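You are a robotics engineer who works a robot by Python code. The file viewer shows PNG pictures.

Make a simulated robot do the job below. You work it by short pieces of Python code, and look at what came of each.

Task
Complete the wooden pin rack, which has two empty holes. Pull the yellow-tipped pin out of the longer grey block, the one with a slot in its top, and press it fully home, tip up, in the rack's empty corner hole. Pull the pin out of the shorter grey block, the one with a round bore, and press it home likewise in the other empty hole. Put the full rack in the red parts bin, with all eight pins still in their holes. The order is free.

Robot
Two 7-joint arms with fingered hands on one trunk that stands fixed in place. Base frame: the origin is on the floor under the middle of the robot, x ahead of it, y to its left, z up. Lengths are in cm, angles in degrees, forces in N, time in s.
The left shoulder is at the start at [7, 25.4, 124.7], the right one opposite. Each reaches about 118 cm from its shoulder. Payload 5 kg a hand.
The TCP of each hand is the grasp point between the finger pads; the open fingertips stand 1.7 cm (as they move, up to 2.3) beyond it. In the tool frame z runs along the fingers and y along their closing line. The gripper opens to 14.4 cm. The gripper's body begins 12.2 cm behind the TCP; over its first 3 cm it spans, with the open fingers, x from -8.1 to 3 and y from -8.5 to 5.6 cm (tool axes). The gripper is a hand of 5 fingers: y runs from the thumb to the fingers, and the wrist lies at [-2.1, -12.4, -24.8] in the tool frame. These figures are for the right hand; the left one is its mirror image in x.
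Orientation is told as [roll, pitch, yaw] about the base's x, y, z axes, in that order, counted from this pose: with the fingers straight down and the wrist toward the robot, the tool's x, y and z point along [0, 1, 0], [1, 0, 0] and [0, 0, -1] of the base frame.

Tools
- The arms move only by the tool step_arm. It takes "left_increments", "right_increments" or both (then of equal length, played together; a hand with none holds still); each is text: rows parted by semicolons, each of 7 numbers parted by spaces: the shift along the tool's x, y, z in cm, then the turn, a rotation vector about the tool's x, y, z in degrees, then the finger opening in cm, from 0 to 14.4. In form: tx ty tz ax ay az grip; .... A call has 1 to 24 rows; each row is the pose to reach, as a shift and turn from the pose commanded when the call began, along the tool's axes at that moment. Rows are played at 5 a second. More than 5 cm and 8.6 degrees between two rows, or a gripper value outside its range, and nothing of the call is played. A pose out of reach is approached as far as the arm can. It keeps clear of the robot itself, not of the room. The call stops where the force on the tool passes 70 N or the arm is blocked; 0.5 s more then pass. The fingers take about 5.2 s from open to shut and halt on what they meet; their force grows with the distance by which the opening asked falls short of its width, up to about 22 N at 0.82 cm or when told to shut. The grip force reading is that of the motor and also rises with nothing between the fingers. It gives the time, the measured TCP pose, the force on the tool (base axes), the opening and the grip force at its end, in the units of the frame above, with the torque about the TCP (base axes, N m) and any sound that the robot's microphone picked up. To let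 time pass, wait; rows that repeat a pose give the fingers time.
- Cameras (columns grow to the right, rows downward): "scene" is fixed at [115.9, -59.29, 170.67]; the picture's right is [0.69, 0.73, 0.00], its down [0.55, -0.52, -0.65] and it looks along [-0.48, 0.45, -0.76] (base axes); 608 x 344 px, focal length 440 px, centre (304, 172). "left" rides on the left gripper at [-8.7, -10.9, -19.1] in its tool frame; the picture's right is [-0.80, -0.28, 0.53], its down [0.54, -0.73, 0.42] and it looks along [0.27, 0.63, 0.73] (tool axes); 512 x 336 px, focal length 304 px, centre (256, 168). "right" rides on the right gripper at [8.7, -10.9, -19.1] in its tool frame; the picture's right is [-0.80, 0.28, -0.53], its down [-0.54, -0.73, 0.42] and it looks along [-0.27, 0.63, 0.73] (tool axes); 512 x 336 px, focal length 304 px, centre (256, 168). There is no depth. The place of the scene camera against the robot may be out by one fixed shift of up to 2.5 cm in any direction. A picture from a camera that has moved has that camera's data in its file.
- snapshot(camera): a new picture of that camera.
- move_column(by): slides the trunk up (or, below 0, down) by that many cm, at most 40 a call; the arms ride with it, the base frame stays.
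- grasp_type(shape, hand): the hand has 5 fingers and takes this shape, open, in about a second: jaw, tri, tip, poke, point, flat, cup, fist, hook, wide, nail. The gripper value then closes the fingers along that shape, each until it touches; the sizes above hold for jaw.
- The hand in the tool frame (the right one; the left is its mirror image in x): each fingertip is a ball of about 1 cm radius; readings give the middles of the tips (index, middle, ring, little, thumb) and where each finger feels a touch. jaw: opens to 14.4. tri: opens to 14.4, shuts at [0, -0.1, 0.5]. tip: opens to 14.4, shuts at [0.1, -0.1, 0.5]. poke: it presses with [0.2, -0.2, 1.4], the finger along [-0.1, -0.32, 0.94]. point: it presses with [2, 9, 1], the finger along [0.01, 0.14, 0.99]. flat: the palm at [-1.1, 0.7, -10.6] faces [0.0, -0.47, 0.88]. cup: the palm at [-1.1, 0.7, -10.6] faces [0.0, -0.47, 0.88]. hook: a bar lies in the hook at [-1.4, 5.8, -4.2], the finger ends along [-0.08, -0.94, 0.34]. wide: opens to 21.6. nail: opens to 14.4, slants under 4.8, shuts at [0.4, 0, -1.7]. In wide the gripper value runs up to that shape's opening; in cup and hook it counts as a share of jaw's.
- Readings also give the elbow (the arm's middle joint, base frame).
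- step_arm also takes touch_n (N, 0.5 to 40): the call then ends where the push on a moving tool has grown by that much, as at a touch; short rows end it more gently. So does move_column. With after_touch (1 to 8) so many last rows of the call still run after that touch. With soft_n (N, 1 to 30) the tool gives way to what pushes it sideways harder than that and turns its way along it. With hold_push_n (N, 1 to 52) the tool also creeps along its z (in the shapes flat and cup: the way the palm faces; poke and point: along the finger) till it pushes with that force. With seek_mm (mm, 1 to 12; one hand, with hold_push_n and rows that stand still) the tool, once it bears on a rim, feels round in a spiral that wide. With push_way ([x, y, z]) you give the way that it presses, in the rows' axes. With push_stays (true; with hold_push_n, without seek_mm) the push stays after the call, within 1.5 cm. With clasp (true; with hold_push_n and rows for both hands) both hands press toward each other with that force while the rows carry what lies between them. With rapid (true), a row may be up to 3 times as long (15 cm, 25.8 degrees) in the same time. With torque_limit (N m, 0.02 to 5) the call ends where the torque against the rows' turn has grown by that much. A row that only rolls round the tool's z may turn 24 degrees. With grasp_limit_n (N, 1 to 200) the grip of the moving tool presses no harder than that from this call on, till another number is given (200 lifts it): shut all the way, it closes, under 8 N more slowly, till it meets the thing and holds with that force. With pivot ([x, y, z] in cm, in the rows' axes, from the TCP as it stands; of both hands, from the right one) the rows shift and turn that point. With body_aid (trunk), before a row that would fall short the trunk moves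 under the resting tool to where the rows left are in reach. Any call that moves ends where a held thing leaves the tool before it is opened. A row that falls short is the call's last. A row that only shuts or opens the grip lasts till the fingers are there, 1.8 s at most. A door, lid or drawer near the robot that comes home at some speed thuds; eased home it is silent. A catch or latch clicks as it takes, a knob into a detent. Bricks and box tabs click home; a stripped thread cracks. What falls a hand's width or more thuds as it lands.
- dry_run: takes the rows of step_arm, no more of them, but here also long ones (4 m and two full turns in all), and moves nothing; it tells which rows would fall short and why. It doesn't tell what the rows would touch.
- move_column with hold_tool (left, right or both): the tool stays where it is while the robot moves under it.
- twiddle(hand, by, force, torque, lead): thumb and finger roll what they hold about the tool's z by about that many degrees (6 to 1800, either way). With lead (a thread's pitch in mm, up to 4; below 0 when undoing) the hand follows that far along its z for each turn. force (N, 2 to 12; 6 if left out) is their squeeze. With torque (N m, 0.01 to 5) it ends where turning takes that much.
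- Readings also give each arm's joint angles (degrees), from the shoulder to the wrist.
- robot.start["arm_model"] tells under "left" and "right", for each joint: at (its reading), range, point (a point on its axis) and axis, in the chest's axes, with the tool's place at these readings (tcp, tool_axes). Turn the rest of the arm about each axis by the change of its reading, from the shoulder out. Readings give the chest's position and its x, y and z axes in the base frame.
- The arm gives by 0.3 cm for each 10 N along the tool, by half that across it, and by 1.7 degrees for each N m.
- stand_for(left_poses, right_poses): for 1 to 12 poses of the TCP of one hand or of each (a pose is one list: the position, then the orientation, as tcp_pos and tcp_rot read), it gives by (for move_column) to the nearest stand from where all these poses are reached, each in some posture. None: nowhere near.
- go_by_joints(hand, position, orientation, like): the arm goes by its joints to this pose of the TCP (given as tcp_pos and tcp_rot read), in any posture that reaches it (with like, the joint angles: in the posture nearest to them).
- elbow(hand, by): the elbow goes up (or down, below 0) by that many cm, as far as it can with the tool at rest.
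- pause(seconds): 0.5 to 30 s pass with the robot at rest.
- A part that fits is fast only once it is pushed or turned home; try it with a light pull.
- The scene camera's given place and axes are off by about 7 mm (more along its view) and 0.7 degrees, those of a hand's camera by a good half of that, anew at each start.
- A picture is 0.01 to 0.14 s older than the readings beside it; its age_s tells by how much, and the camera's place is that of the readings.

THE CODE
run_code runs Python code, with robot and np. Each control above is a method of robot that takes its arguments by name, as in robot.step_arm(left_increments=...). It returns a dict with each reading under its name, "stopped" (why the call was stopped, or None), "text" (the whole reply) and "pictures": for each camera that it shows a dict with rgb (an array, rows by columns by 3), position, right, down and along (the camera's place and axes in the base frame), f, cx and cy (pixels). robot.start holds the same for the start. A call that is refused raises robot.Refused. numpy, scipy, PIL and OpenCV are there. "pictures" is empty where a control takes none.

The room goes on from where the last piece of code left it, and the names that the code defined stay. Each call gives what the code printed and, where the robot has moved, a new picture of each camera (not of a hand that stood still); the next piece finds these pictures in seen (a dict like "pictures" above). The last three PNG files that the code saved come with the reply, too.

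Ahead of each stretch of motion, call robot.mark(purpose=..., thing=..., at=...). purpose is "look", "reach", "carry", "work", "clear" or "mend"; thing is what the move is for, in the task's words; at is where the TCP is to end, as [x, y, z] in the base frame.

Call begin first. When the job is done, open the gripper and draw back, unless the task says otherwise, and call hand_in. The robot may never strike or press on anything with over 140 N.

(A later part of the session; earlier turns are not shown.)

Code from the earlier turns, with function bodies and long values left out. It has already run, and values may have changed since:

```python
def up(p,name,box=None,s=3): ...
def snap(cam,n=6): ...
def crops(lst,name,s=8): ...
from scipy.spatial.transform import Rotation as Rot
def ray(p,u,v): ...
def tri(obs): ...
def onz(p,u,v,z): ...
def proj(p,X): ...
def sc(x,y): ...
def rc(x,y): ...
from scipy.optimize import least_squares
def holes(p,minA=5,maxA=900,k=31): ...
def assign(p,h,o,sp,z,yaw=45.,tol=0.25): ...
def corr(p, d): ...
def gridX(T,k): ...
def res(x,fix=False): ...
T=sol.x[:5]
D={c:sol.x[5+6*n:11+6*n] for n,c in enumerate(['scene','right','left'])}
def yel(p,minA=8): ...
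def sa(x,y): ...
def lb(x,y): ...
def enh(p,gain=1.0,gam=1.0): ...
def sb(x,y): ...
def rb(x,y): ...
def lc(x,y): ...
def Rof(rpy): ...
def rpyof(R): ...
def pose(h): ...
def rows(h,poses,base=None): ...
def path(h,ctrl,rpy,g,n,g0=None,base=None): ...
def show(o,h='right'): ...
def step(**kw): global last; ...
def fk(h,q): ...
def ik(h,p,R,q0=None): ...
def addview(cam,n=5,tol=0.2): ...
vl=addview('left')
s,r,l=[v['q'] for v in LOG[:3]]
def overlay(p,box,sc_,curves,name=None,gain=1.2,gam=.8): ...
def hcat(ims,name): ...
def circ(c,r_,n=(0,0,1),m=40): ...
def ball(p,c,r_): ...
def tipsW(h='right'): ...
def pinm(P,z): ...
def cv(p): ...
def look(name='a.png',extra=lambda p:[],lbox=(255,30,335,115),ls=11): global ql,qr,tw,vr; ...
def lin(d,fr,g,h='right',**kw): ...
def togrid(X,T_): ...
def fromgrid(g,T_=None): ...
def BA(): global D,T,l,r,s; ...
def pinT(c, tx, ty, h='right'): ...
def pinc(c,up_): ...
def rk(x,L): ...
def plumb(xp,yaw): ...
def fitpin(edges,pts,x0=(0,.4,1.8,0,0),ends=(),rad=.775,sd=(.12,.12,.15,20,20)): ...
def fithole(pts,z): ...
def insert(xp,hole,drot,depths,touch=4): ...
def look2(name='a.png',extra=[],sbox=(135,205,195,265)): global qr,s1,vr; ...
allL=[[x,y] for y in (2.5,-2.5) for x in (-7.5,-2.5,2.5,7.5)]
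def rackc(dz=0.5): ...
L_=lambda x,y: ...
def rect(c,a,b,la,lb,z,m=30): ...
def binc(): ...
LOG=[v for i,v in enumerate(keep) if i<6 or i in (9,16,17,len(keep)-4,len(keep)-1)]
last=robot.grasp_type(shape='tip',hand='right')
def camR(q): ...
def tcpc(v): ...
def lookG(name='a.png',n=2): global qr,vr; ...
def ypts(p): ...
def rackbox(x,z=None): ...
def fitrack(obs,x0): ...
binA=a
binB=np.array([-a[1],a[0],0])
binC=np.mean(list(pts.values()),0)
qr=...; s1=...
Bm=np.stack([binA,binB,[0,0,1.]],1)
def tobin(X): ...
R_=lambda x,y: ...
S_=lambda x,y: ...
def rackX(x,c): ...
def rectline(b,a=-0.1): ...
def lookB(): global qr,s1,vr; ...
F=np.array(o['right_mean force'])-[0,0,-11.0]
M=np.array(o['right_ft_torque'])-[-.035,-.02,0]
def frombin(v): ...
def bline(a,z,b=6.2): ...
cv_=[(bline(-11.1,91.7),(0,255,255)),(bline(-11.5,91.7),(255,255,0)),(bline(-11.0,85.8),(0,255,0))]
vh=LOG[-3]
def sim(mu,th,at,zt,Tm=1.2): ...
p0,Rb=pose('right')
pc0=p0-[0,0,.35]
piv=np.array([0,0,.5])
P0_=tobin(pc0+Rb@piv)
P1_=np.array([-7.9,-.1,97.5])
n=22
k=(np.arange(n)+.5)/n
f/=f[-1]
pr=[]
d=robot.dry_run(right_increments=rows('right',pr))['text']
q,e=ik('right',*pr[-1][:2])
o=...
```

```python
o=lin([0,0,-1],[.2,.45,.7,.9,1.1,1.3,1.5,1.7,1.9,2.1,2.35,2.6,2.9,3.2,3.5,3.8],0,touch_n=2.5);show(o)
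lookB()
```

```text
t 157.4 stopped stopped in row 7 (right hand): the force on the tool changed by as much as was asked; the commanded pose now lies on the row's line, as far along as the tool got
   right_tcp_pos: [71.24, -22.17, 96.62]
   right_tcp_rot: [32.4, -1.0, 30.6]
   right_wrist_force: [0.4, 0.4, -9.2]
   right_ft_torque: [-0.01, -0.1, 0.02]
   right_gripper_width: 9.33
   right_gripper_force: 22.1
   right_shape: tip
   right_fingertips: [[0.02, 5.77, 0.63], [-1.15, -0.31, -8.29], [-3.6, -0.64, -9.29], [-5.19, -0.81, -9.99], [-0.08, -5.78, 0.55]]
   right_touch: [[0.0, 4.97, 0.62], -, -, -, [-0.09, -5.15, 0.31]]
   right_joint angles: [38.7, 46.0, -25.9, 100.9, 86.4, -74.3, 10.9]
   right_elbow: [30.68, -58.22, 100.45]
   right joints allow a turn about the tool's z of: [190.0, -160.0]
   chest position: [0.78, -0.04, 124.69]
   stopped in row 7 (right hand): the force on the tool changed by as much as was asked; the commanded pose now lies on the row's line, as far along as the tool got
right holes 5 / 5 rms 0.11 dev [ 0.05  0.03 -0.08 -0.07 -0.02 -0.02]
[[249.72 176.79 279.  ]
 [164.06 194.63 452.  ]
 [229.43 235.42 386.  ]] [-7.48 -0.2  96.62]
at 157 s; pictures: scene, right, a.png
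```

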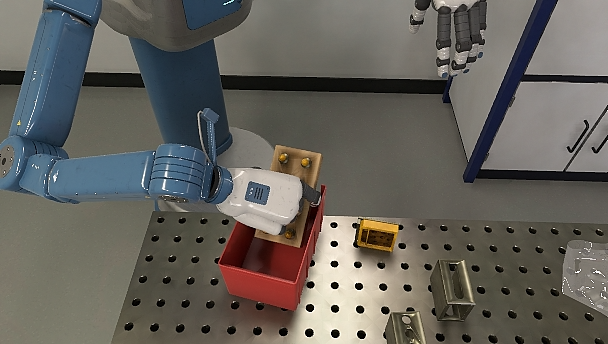

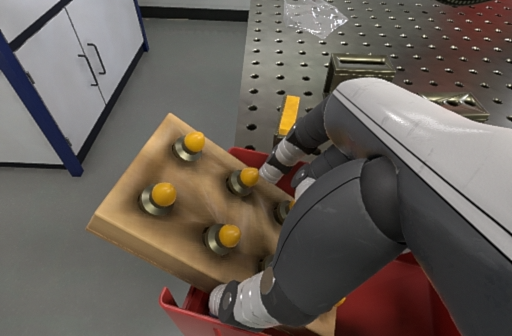

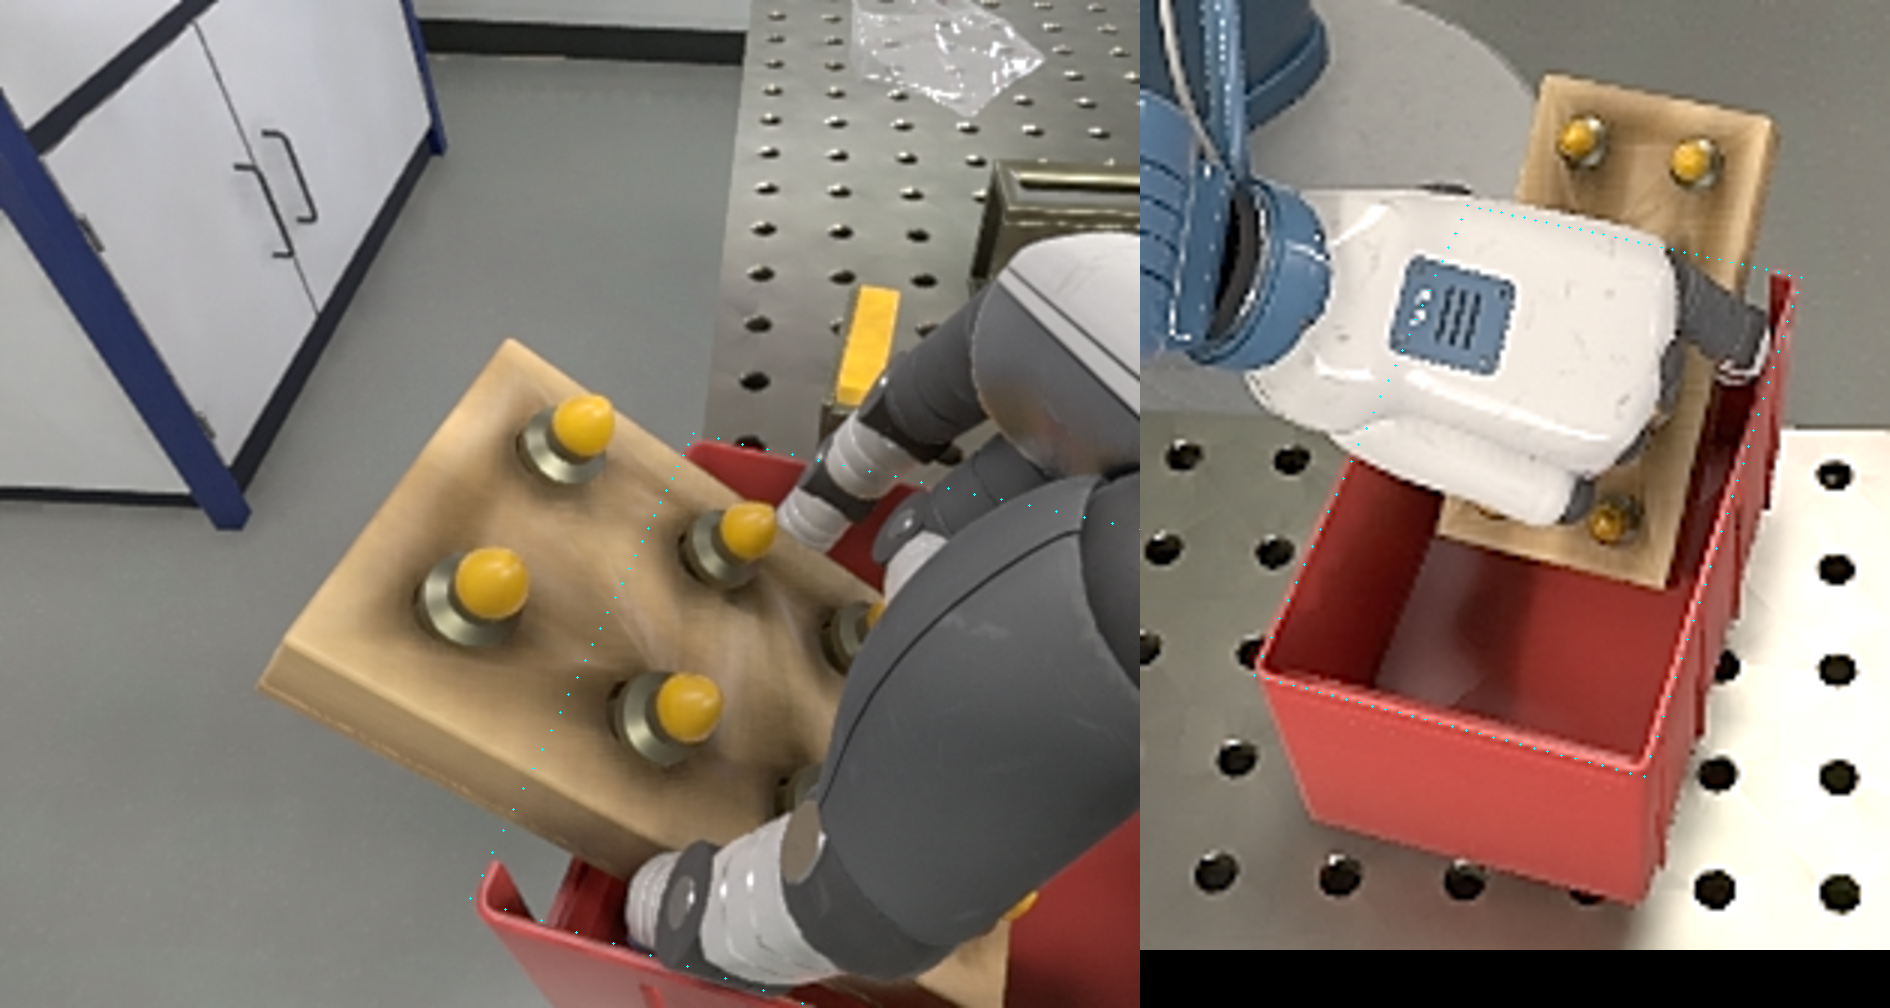

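```python
robot.mark(purpose='clear',thing='the full pin rack, leaning in the bin',at=[71.2,-22.2,97.0])
p0,Rb=pose('right')
o=step(right_increments=rows('right',[(p0+[0,0,.2],Rb,0),(p0+[0,0,.2],Rb,10.1)]));show(o)
lookB()
```

```text
t 159.0 stopped None
   right_tcp_pos: [71.23, -22.06, 96.85]
   right_tcp_rot: [32.5, -0.9, 30.5]
   right_wrist_force: [0.5, 0.9, 2.3]
   right_ft_torque: [0.0, -0.01, 0.0]
   right_gripper_width: 9.61
   right_gripper_force: 0.1
   right_shape: tip
   right_fingertips: [[0.0, 5.87, 0.6], [-1.23, -0.53, -7.26], [-3.64, -0.97, -8.39], [-5.24, -1.0, -9.31], [0.02, -5.94, 0.44]]
   right_touch: [[0.11, 7.08, -0.62], -, -, -, [-0.17, -7.25, -1.0]]
   right_joint angles: [39.0, 45.9, -25.9, 100.8, 86.5, -74.4, 11.2]
   right_elbow: [30.65, -58.2, 100.57]
   right joints allow a turn about the tool's z of: [190.0, -160.0]
   chest position: [0.6, 0.01, 124.66]
right holes 6 / 6 rms 0.16 dev [ 0.04  0.01 -0.13  0.04 -0.05  0.14]
[[246.1  190.08 223.  ]
 [225.31 245.33 301.  ]] [-7.58 -0.16 96.85]
at 159 s; pictures: scene, right, a.png
```

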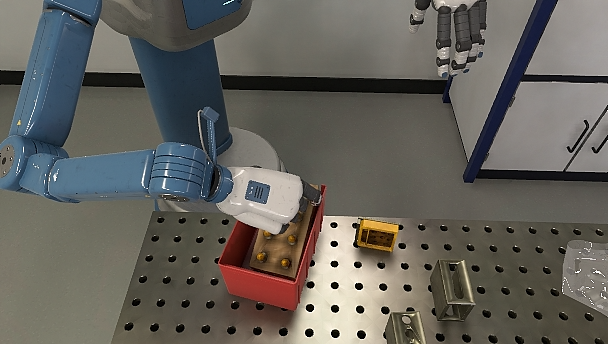

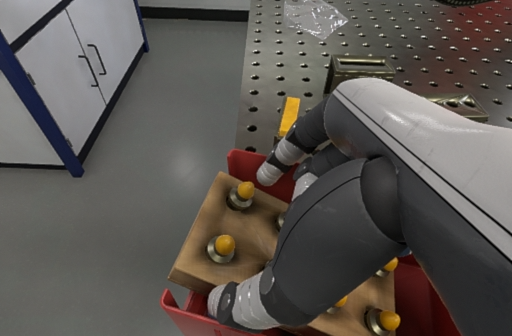

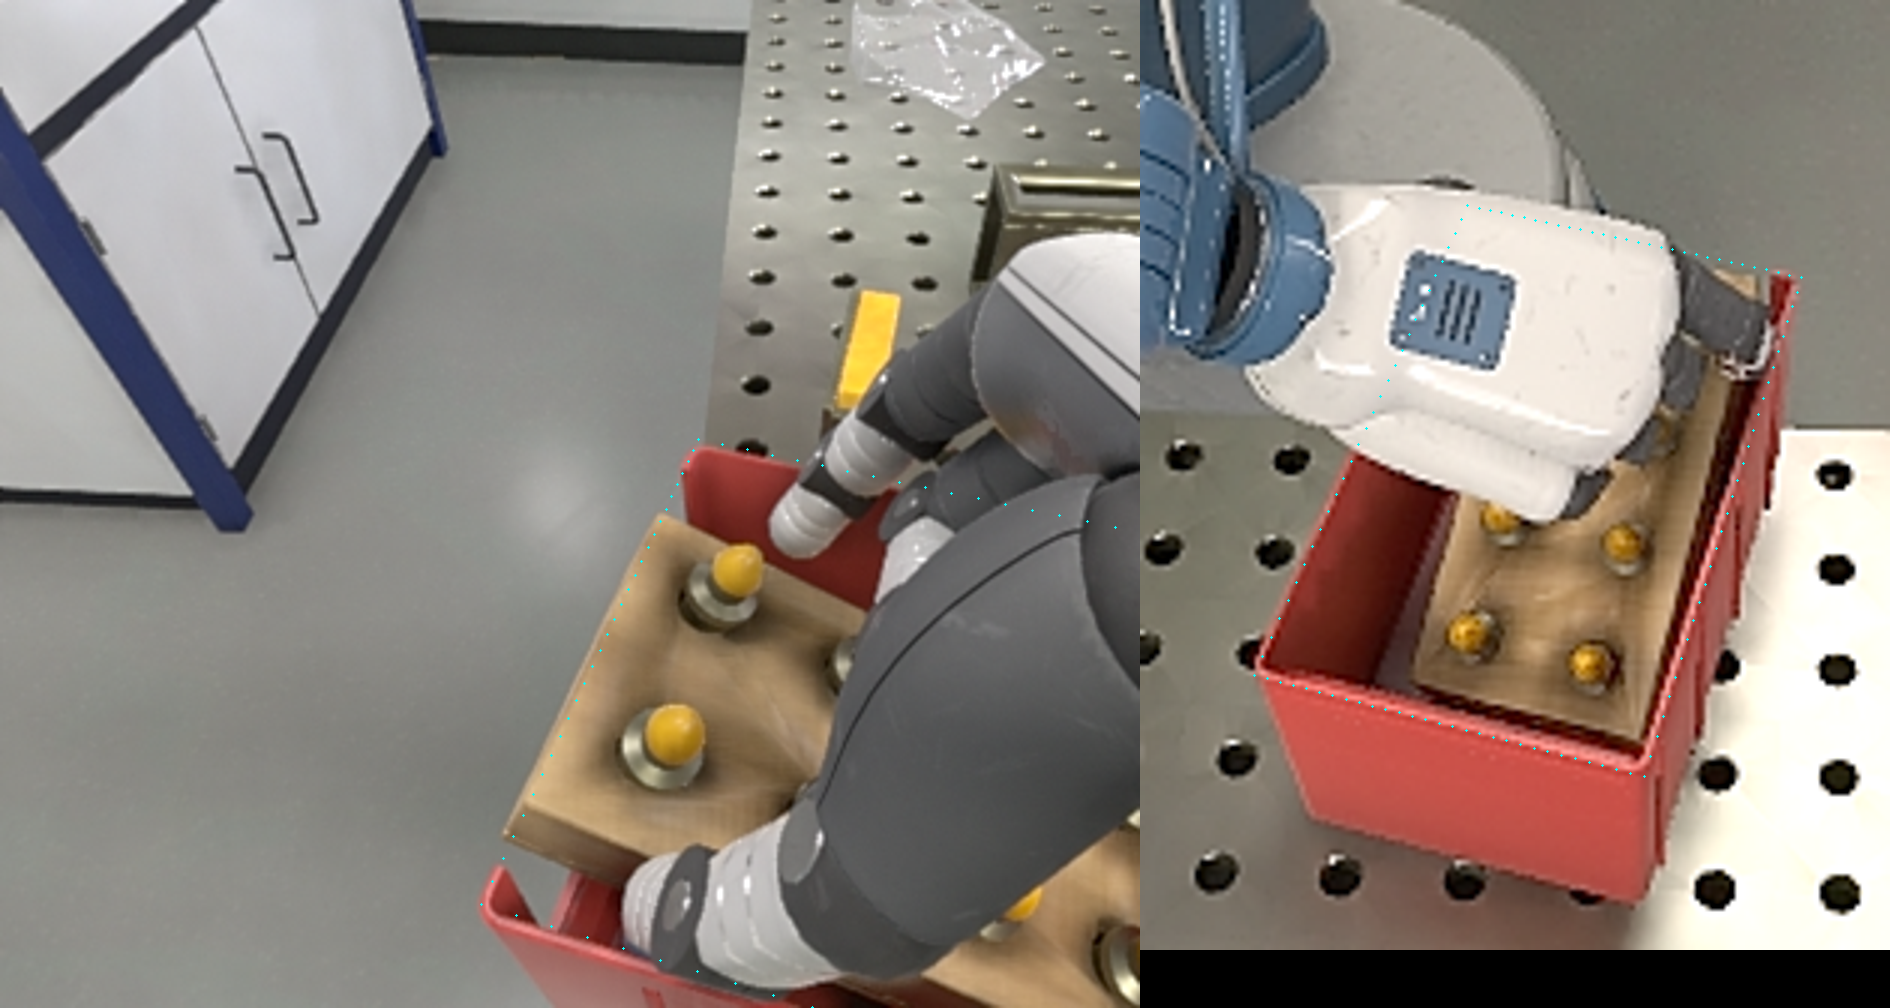

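```python
vr=addview('right',n=5);qr=vr['q'];s1=corr(snap('scene',6),D['scene'])
R_=lambda x,y:(qr,x/3,y/3);S_=lambda x,y:(s1,195+(x-1140)/5,130+y/5)
def fitrack6(obs,x0):
    so=least_squares(lambda x:np.concatenate([proj(p,rackX(np.r_[x,9.95,4.95,3.35],c))-[u,v] for p,u,v,c in obs]),x0);print(so.x,so.fun);return so.x
X6=fitrack6([(*R_(660,514),(-1,1,0)),(*R_(524,803),(-1,-1,0)),(*R_(503,835),(-1,-1,1)),(*S_(1413,672),(1,-1,0)),(*S_(1643,727),(1,1,0)),(*S_(1764,280),(-1,1,0))],[-3,0,93,0,20,0])
def rackF(x):return frombin(x[:3]),Bm@Rot.from_rotvec(np.radians(x[3:6])).as_matrix()
def rack6c(x,dz=.5):
    c,R=rackF(x);t=np.linspace(-1,1,30);o=np.ones(30);E=np.c_[np.r_[t,t,o,-o]*9.95,np.r_[o,-o,t,t]*4.95,np.zeros(120)]
    return [(c+E@R.T,(0,255,255))]+sum([pinc(c+R@[*L,dz],R[:,2]) for L in allL],[])
c,R=rackF(X6);print([tobin(c+R@q) for q in ([-10,5,-3.5],[-10,-5,-3.5],[10,5,-3.5],[10,-5,-3.5])])
hcat([overlay(qr,(155,150,300,310),7,rack6c(X6),gain=1.5),overlay(s1,(240,205,320,290),10,rack6c(X6),gain=1.5)],'a.png')
overlay(qr,(310,245,420,336),10,rack6c(X6),'b.png',gain=1.5)
ql=dict(vl['q']);ql['rgb']=snap('left')['rgb'];overlay(ql,(440,0,512,120),9,rack6c(X6),'c.png',gain=1.5)
```

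```text
right holes 6 / 6 rms 0.16 dev [ 0.04  0.01 -0.13  0.04 -0.05  0.14]
[-3.25  0.56 92.37  1.08 19.87 -0.06] [-1.06 -0.44 -0.91 -0.53  0.77  0.1  -0.82  1.27 -0.26  1.99 -0.55 -0.26]
[array([-13.82,   5.6 ,  92.57]), array([-13.87,  -4.4 ,  92.39]), array([ 4.99,  5.64, 85.77]), array([ 4.94, -4.35, 85.59])]
at 159 s; pictures: a.png, b.png, c.png
```

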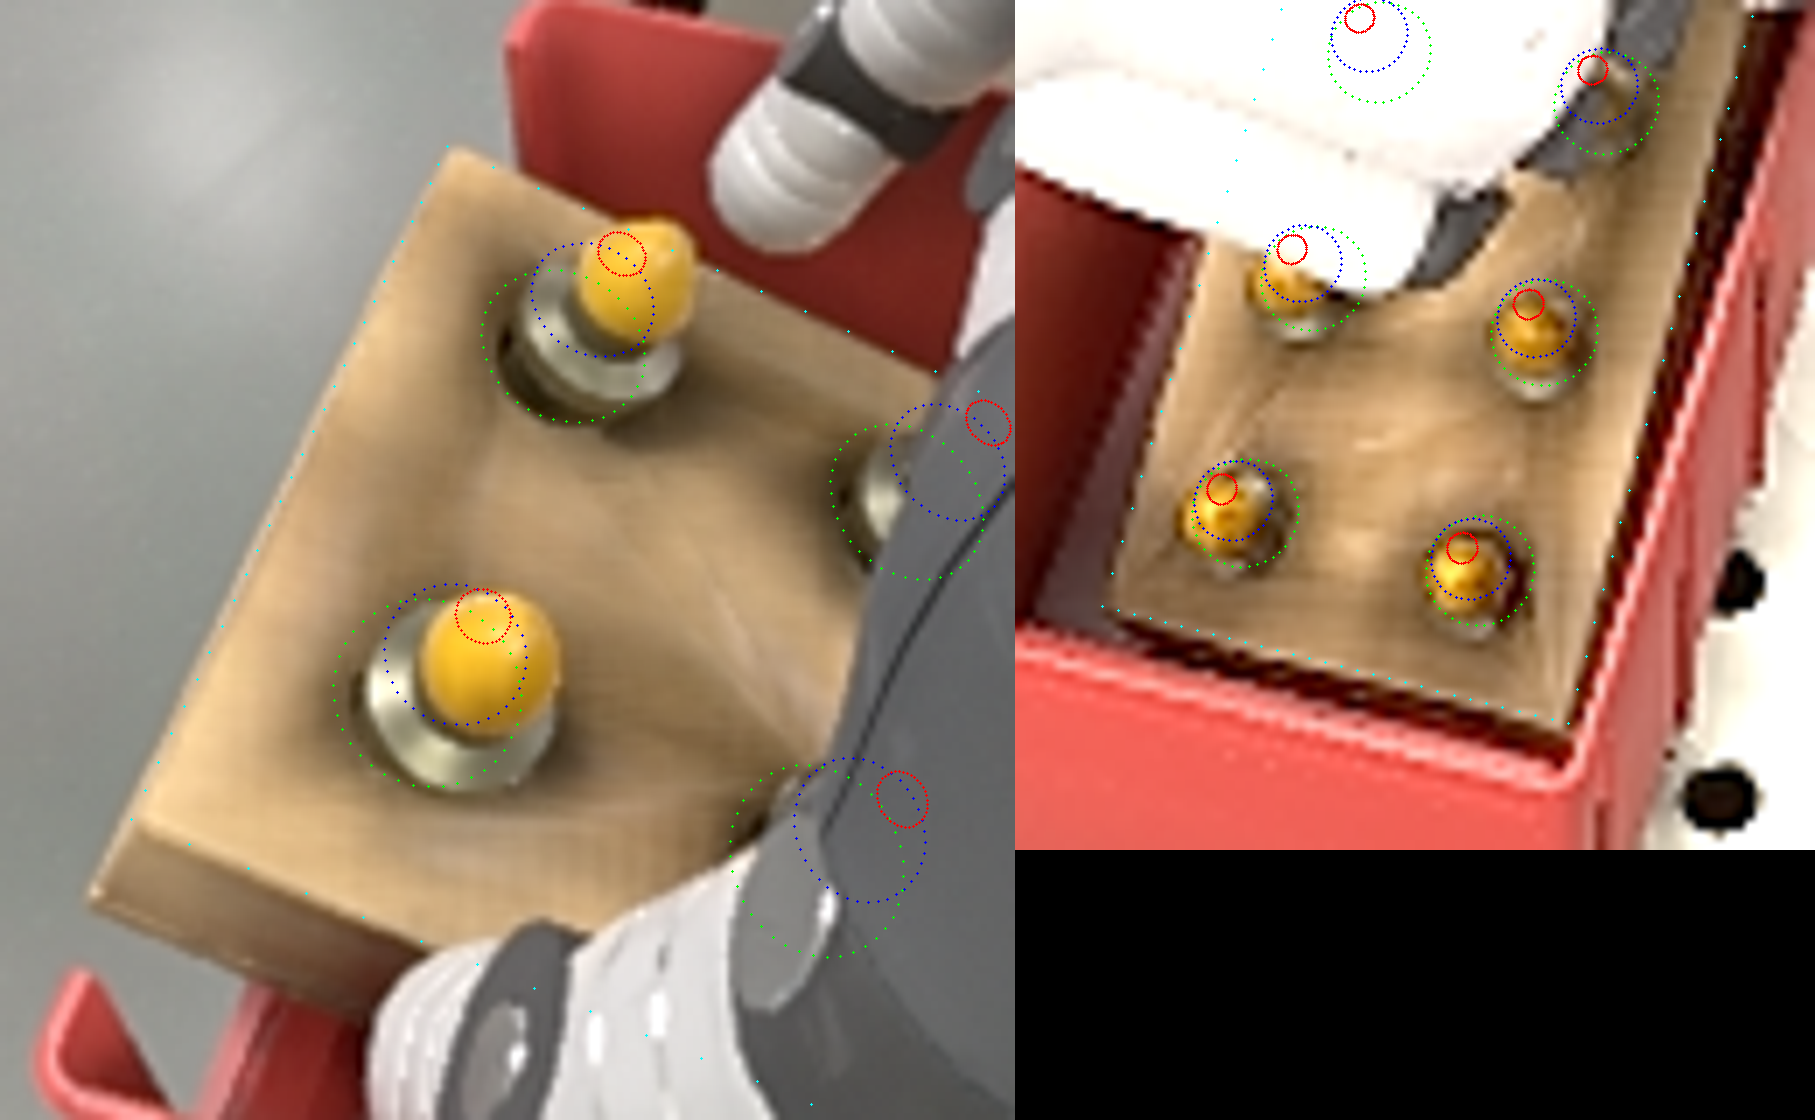

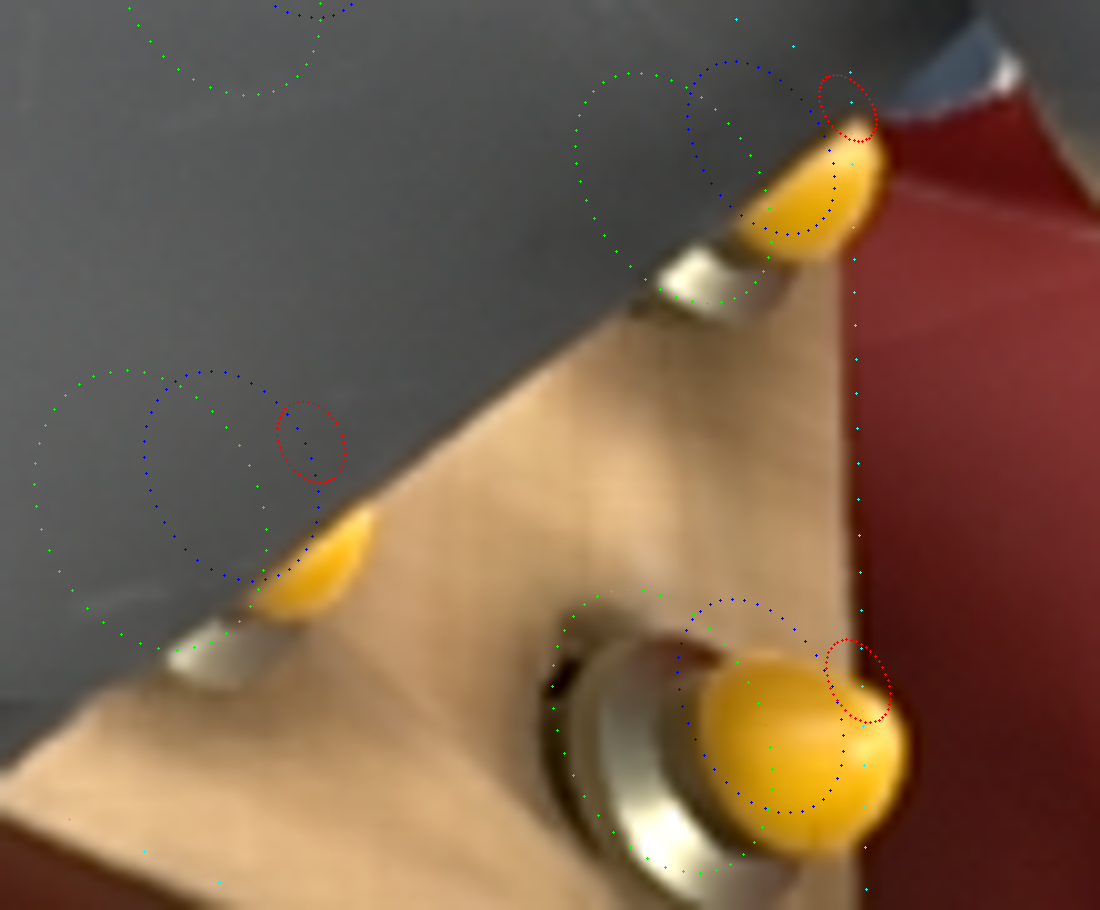

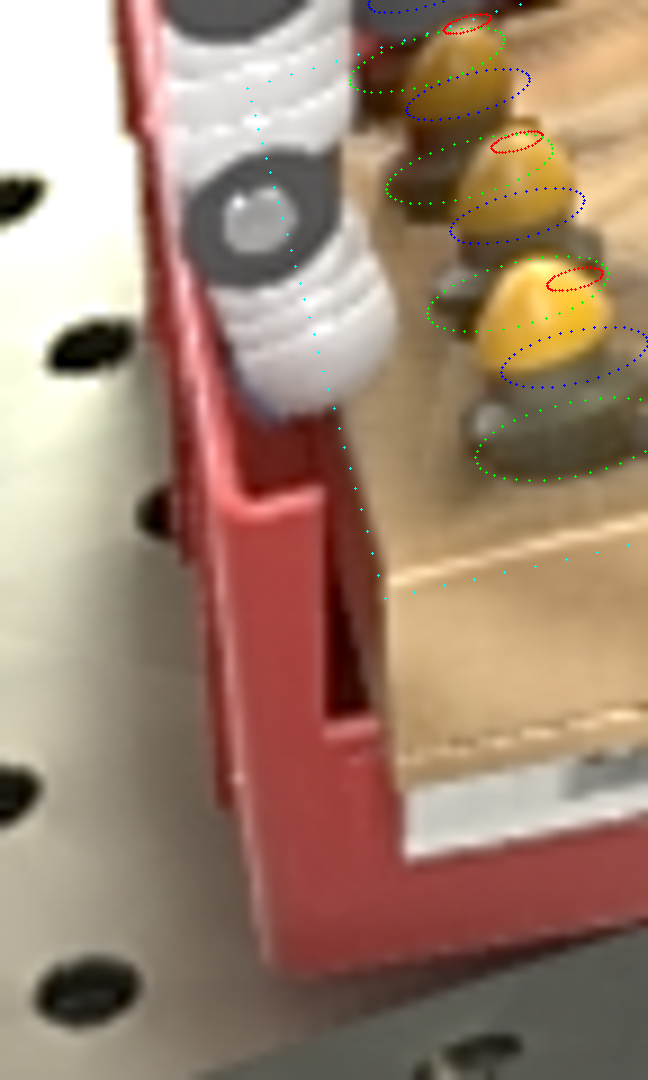

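```python
X6=np.array([-3.25,.5,92.42,0,20.4,0])
def gripPose(x,sh=0.):
    c,R=rackF(x);th=np.array([-9.95-.8,2.5,-.7]);fi=np.array([2.5+.6+1.15,2.5,1.85])
    u=(fi-th)/np.linalg.norm(fi-th);al=np.arctan2(u[2],u[0])+np.radians(.9)
    y=np.array([np.cos(al),0,np.sin(al)]);xx=np.array([0,1.,0]);Rl=np.stack([xx,y,np.cross(xx,y)],1)
    p=(th+fi)/2-Rl@[0,-.08,.45]+u*sh
    return c+R@p,R@Rl,np.linalg.norm(fi-th)
pG,RG2,span=gripPose(X6);print(pG,tobin(pG),rpyof(RG2),span)
hov=pG-RG2[:,2]*7.5
p0,Rb=pose('right')
lift=[(p0+[0,0,z],Rb,9.2) for z in (.3,1.0,2.1,3.3)]
pr=lift+path('right',[p0+[0,0,7],hov+[0,0,2.5],hov],rpyof(RG2),9.2,18,base=(lift[-1][0],Rb))
d=robot.dry_run(right_increments=rows('right',pr+[(pG,RG2,9.2)]))['text'];print(d)
q,e=ik('right',pG,RG2);print(q,e,fk('right',q)[2][3:])
```

```text
[ 74.78 -21.82  94.52] [-5.94  3.   94.52] [ -0.     9.85 -58.69] 15.215206209578627
every row is in reach
right fingertips at the last pose, as now bent (base frame): [[77.6, -26.6, 92.9], [74.1, -23.1, 101.6], [71.9, -24.1, 102.8], [70.6, -25.0, 103.8], [71.7, -16.8, 95.1]]
[  68.01   36.6   -64.8   101.26   48.13 -115.    108.45] 0.001388233252634859 [[ 44.11 -50.38 111.41]
 [ 54.06 -40.47 113.9 ]
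 [ 68.81 -16.11 121.11]
 [ 70.11 -18.25 116.21]]
at 159 s; pictures: scene
```

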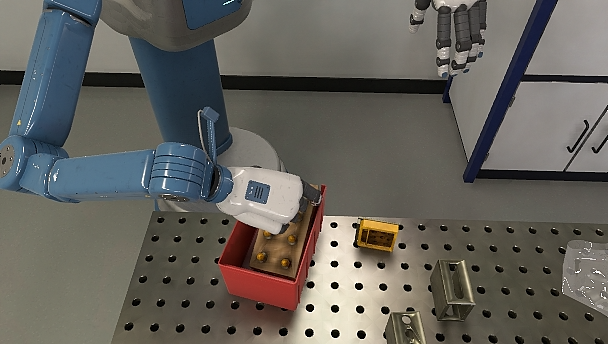

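```python
print(pose('right'))
for p in pr: print(np.round(p[0],2), np.round(rpyof(p[1]),1), p[2])
```

```text
(array([ 71.23, -22.06,  96.85]), array([[-0.44,  0.86, -0.26],
       [ 0.72,  0.51,  0.47],
       [ 0.54,  0.02, -0.84]]))
[ 71.23 -22.06  97.15] [32.5 -0.9 30.5] 9.2
[ 71.23 -22.06  97.85] [32.5 -0.9 30.5] 9.2
[ 71.23 -22.06  98.95] [32.5 -0.9 30.5] 9.2
[ 71.23 -22.06 100.15] [32.5 -0.9 30.5] 9.2
[ 71.23 -22.06 100.23] [32.3 -0.5 29.6] 9.2
[ 71.24 -22.06 100.45] [31.7  0.5 27. ] 9.2
[ 71.28 -22.07 100.81] [30.7  2.  22.8] 9.2
[ 71.37 -22.09 101.24] [29.3  3.8 17.6] 9.2
[ 71.53 -22.12 101.71] [27.5  5.7 11.7] 9.2
[ 71.76 -22.17 102.15] [25.5  7.4  5.6] 9.2
[ 72.06 -22.23 102.55] [23.4  8.9 -0.5] 9.2
[ 72.42 -22.3  102.89] [21.  10.1 -6.7] 9.2
[ 72.84 -22.39 103.16] [ 18.6  11.1 -13. ] 9.2
[ 73.29 -22.48 103.34] [ 16.   11.8 -19.4] 9.2
[ 73.78 -22.58 103.43] [ 13.4  12.2 -25.7] 9.2
[ 74.27 -22.68 103.41] [ 10.7  12.4 -32.1] 9.2
[ 74.73 -22.77 103.24] [  8.1  12.2 -38.5] 9.2
[ 75.11 -22.85 102.93] [  5.5  11.8 -44.8] 9.2
[ 75.33 -22.9  102.55] [  3.2  11.2 -50.5] 9.2
[ 75.42 -22.91 102.21] [  1.5  10.5 -54.9] 9.2
[ 75.44 -22.92 101.99] [  0.4  10.  -57.7] 9.2
[ 75.45 -22.92 101.91] [ -0.    9.9 -58.7] 9.2
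at 159 s; pictures: none, as the robot has not moved
```

```python
r=lookB()
from PIL import Image
p=snap('scene',4)
Image.fromarray(np.clip(p['rgb'],0,255).astype(np.uint8)).resize((1216,688),Image.BICUBIC).save('b.png')
print(last['text'])
```

```text
right holes 6 / 6 rms 0.16 dev [ 0.04  0.01 -0.13  0.04 -0.05  0.14]
[[246.03 190.22 219.  ]
 [225.44 245.29 302.  ]] [-7.58 -0.16 96.85]
time_s: 159.0
left_tcp_pos: [72.95, 17.97, 115.07]
left_tcp_rot: [0.0, -0.1, -28.1]
left_wrist_force: [0.2, 0.4, 0.3]
left_ft_torque: [-0.02, -0.03, -0.02]
left_gripper_width: 14.38
left_gripper_force: 0.0
left_shape: jaw
left_fingertips: [[-0.86, 8.11, 0.53], [1.64, 8.23, 0.62], [3.83, 8.27, -0.03], [6.09, 8.0, -2.69], [0.01, -8.28, 0.28]]
left_joint angles: [68.6, 40.4, -40.2, 110.4, 65.6, -95.3, 25.4]
left_elbow: [42.55, 53.9, 113.96]
right_tcp_pos: [71.23, -22.06, 96.85]
right_tcp_rot: [32.5, -0.9, 30.5]
right_wrist_force: [0.5, 0.9, 2.3]
right_ft_torque: [0.0, -0.01, 0.0]
right_gripper_width: 9.61
right_gripper_force: 0.1
right_shape: tip
right_fingertips: [[0.0, 5.87, 0.6], [-1.23, -0.53, -7.26], [-3.64, -0.97, -8.39], [-5.24, -1.0, -9.31], [0.02, -5.94, 0.44]]
right_touch: [[0.11, 7.08, -0.62], -, -, -, [-0.17, -7.25, -1.0]]
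right_joint angles: [39.0, 45.9, -25.9, 100.8, 86.5, -74.4, 11.2]
right_elbow: [30.65, -58.2, 100.57]
right joints allow a turn about the tool's z of: [190.0, -160.0]
trunk travel left (down, up): [-34.5, 59.5]
chest position: [0.6, 0.01, 124.66]
chest axes: [[1.0, 0.0001, -0.0057], [-0.0001, 1.0, 0.0004], [0.0057, -0.0004, 1.0]]
at 159 s; pictures: a.png, b.png
```

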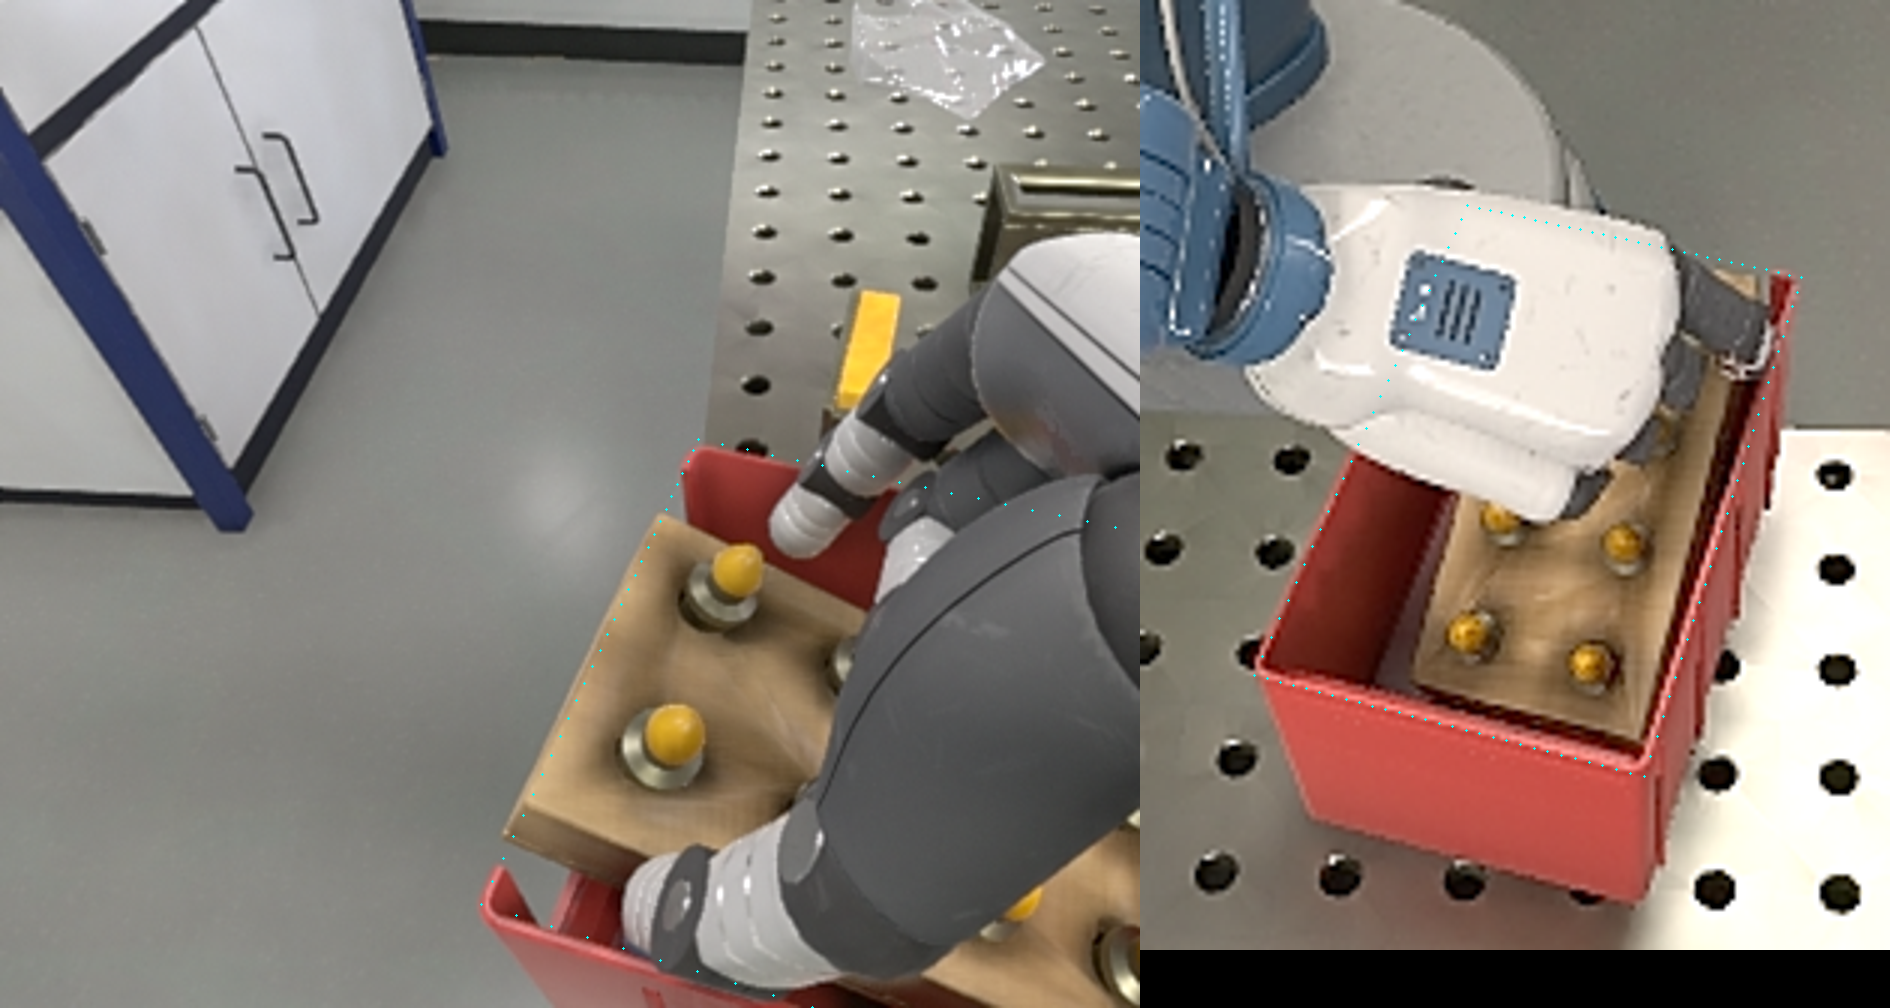

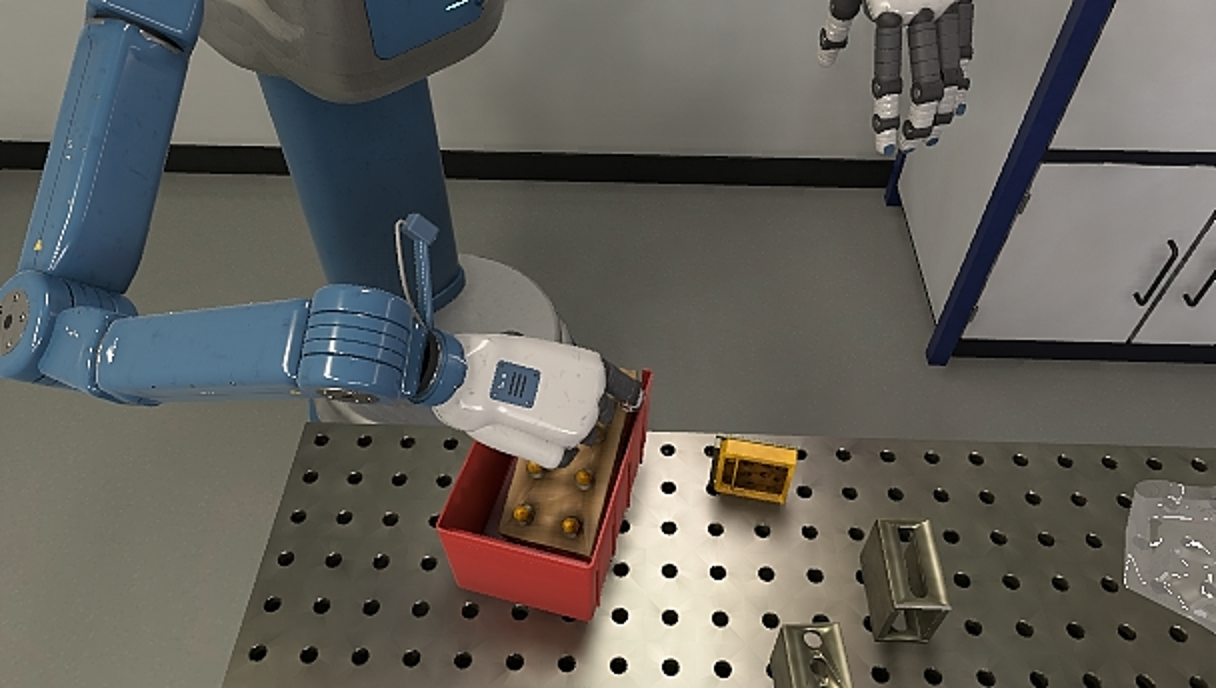

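```python
pG,RG2,span=gripPose(X6)
robot.mark(purpose='reach',thing='wooden pin rack',at=[float(v) for v in pG])
o=step(right_increments=rows('right',pr));show(o)
lookB()
```

```text
t 159.9 stopped stopped in row 3 (right hand): the held thing left the tool; the commanded pose is now the measured one
   right_tcp_pos: [71.14, -22.06, 98.41]
   right_tcp_rot: [32.5, -0.9, 30.6]
   right_wrist_force: [-0.5, -0.5, 0.2]
   right_ft_torque: [-0.03, -0.01, 0.02]
   right_gripper_width: 8.91
   right_gripper_force: 0.0
   right_shape: tip
   right_fingertips: [[0.09, 5.49, 0.57], [-1.22, -0.52, -6.72], [-3.49, -1.02, -7.95], [-5.21, -1.08, -8.87], [0.07, -5.55, 0.41]]
   right_joint angles: [40.3, 46.0, -25.8, 101.1, 86.9, -75.5, 12.2]
   right_elbow: [31.28, -58.01, 101.23]
   right joints allow a turn about the tool's z of: [190.0, -160.0]
   chest position: [0.59, 0.01, 124.66]
   stopped in row 3 (right hand): the held thing left the tool; the commanded pose is now the measured one
right holes 5 / 5 rms 0.1 dev [ 0.05  0.05 -0.03  0.01 -0.03 -0.02]
[[245.53 200.69 196.  ]
 [226.56 253.75 286.  ]] [-7.63 -0.23 98.41]
at 160 s; pictures: scene, right, a.png
```

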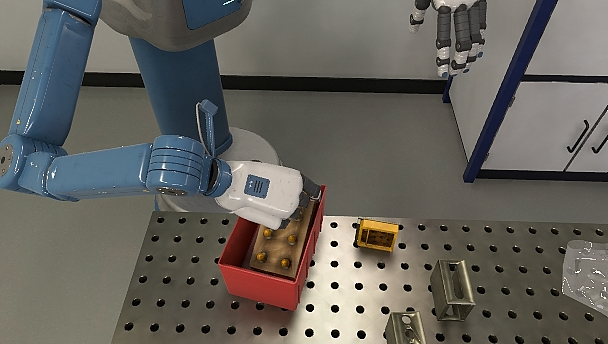

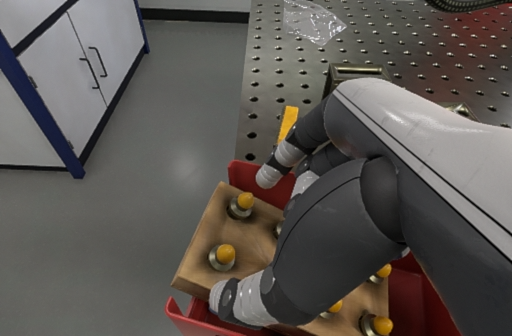

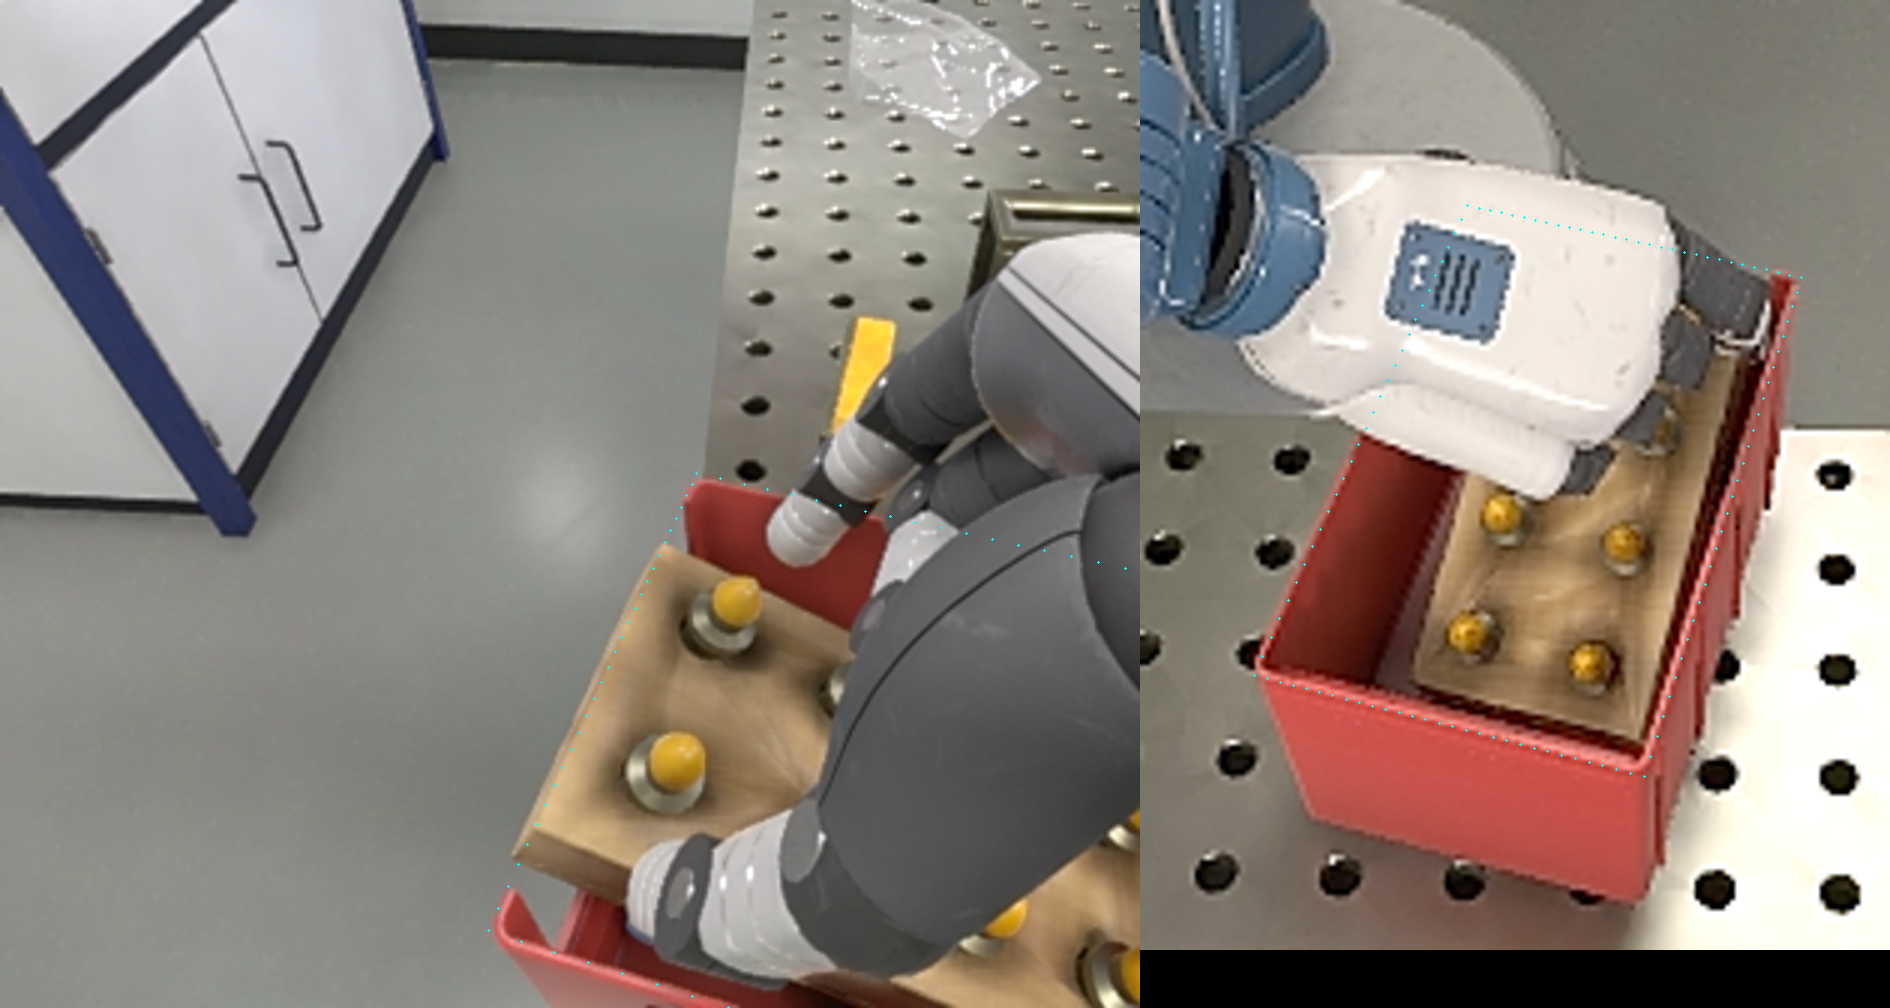

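```python
p0,Rb=pose('right')
pr2=[(p0+[0.03,0,.5],Rb,9.2),(p0+[0.06,0,1.3],Rb,9.2)]+pr[5:]
o=step(right_increments=rows('right',pr2));show(o)
lookB()
```

```text
t 164.7 stopped None
   right_tcp_pos: [75.44, -22.91, 101.91]
   right_tcp_rot: [-0.2, 9.9, -59.0]
   right_wrist_force: [0.8, 0.1, 0.0]
   right_ft_torque: [-0.02, -0.01, 0.02]
   right_gripper_width: 9.2
   right_gripper_force: 0.0
   right_shape: tip
   right_fingertips: [[0.02, 5.58, 0.65], [-1.22, -0.52, -6.72], [-3.56, -1.05, -7.85], [-5.25, -1.22, -8.81], [0.01, -5.69, 0.41]]
   right_joint angles: [79.3, 38.7, -70.5, 101.5, 57.9, -115.7, 110.5]
   right_elbow: [45.27, -52.14, 118.55]
   right joints allow a turn about the tool's z of: [90.0, -260.0]
   chest position: [0.76, -0.05, 124.65]
right holes 46 / 46 rms 0.15 dev [-0.16  0.1   0.02 -0.06  0.08  0.06]
[[  37.51  187.09 1646.  ]
 [ 242.04  171.6   108.  ]
 [ 274.36  192.9   123.  ]
 [ 231.88  200.25  121.  ]
 [ 268.54  223.19  124.  ]
 [ 222.68  236.6   128.  ]
 [ 258.72  257.61  171.  ]
 [ 203.15  281.88  249.  ]] [ -4.67   3.   101.91]
at 165 s; pictures: scene, right, a.png
```

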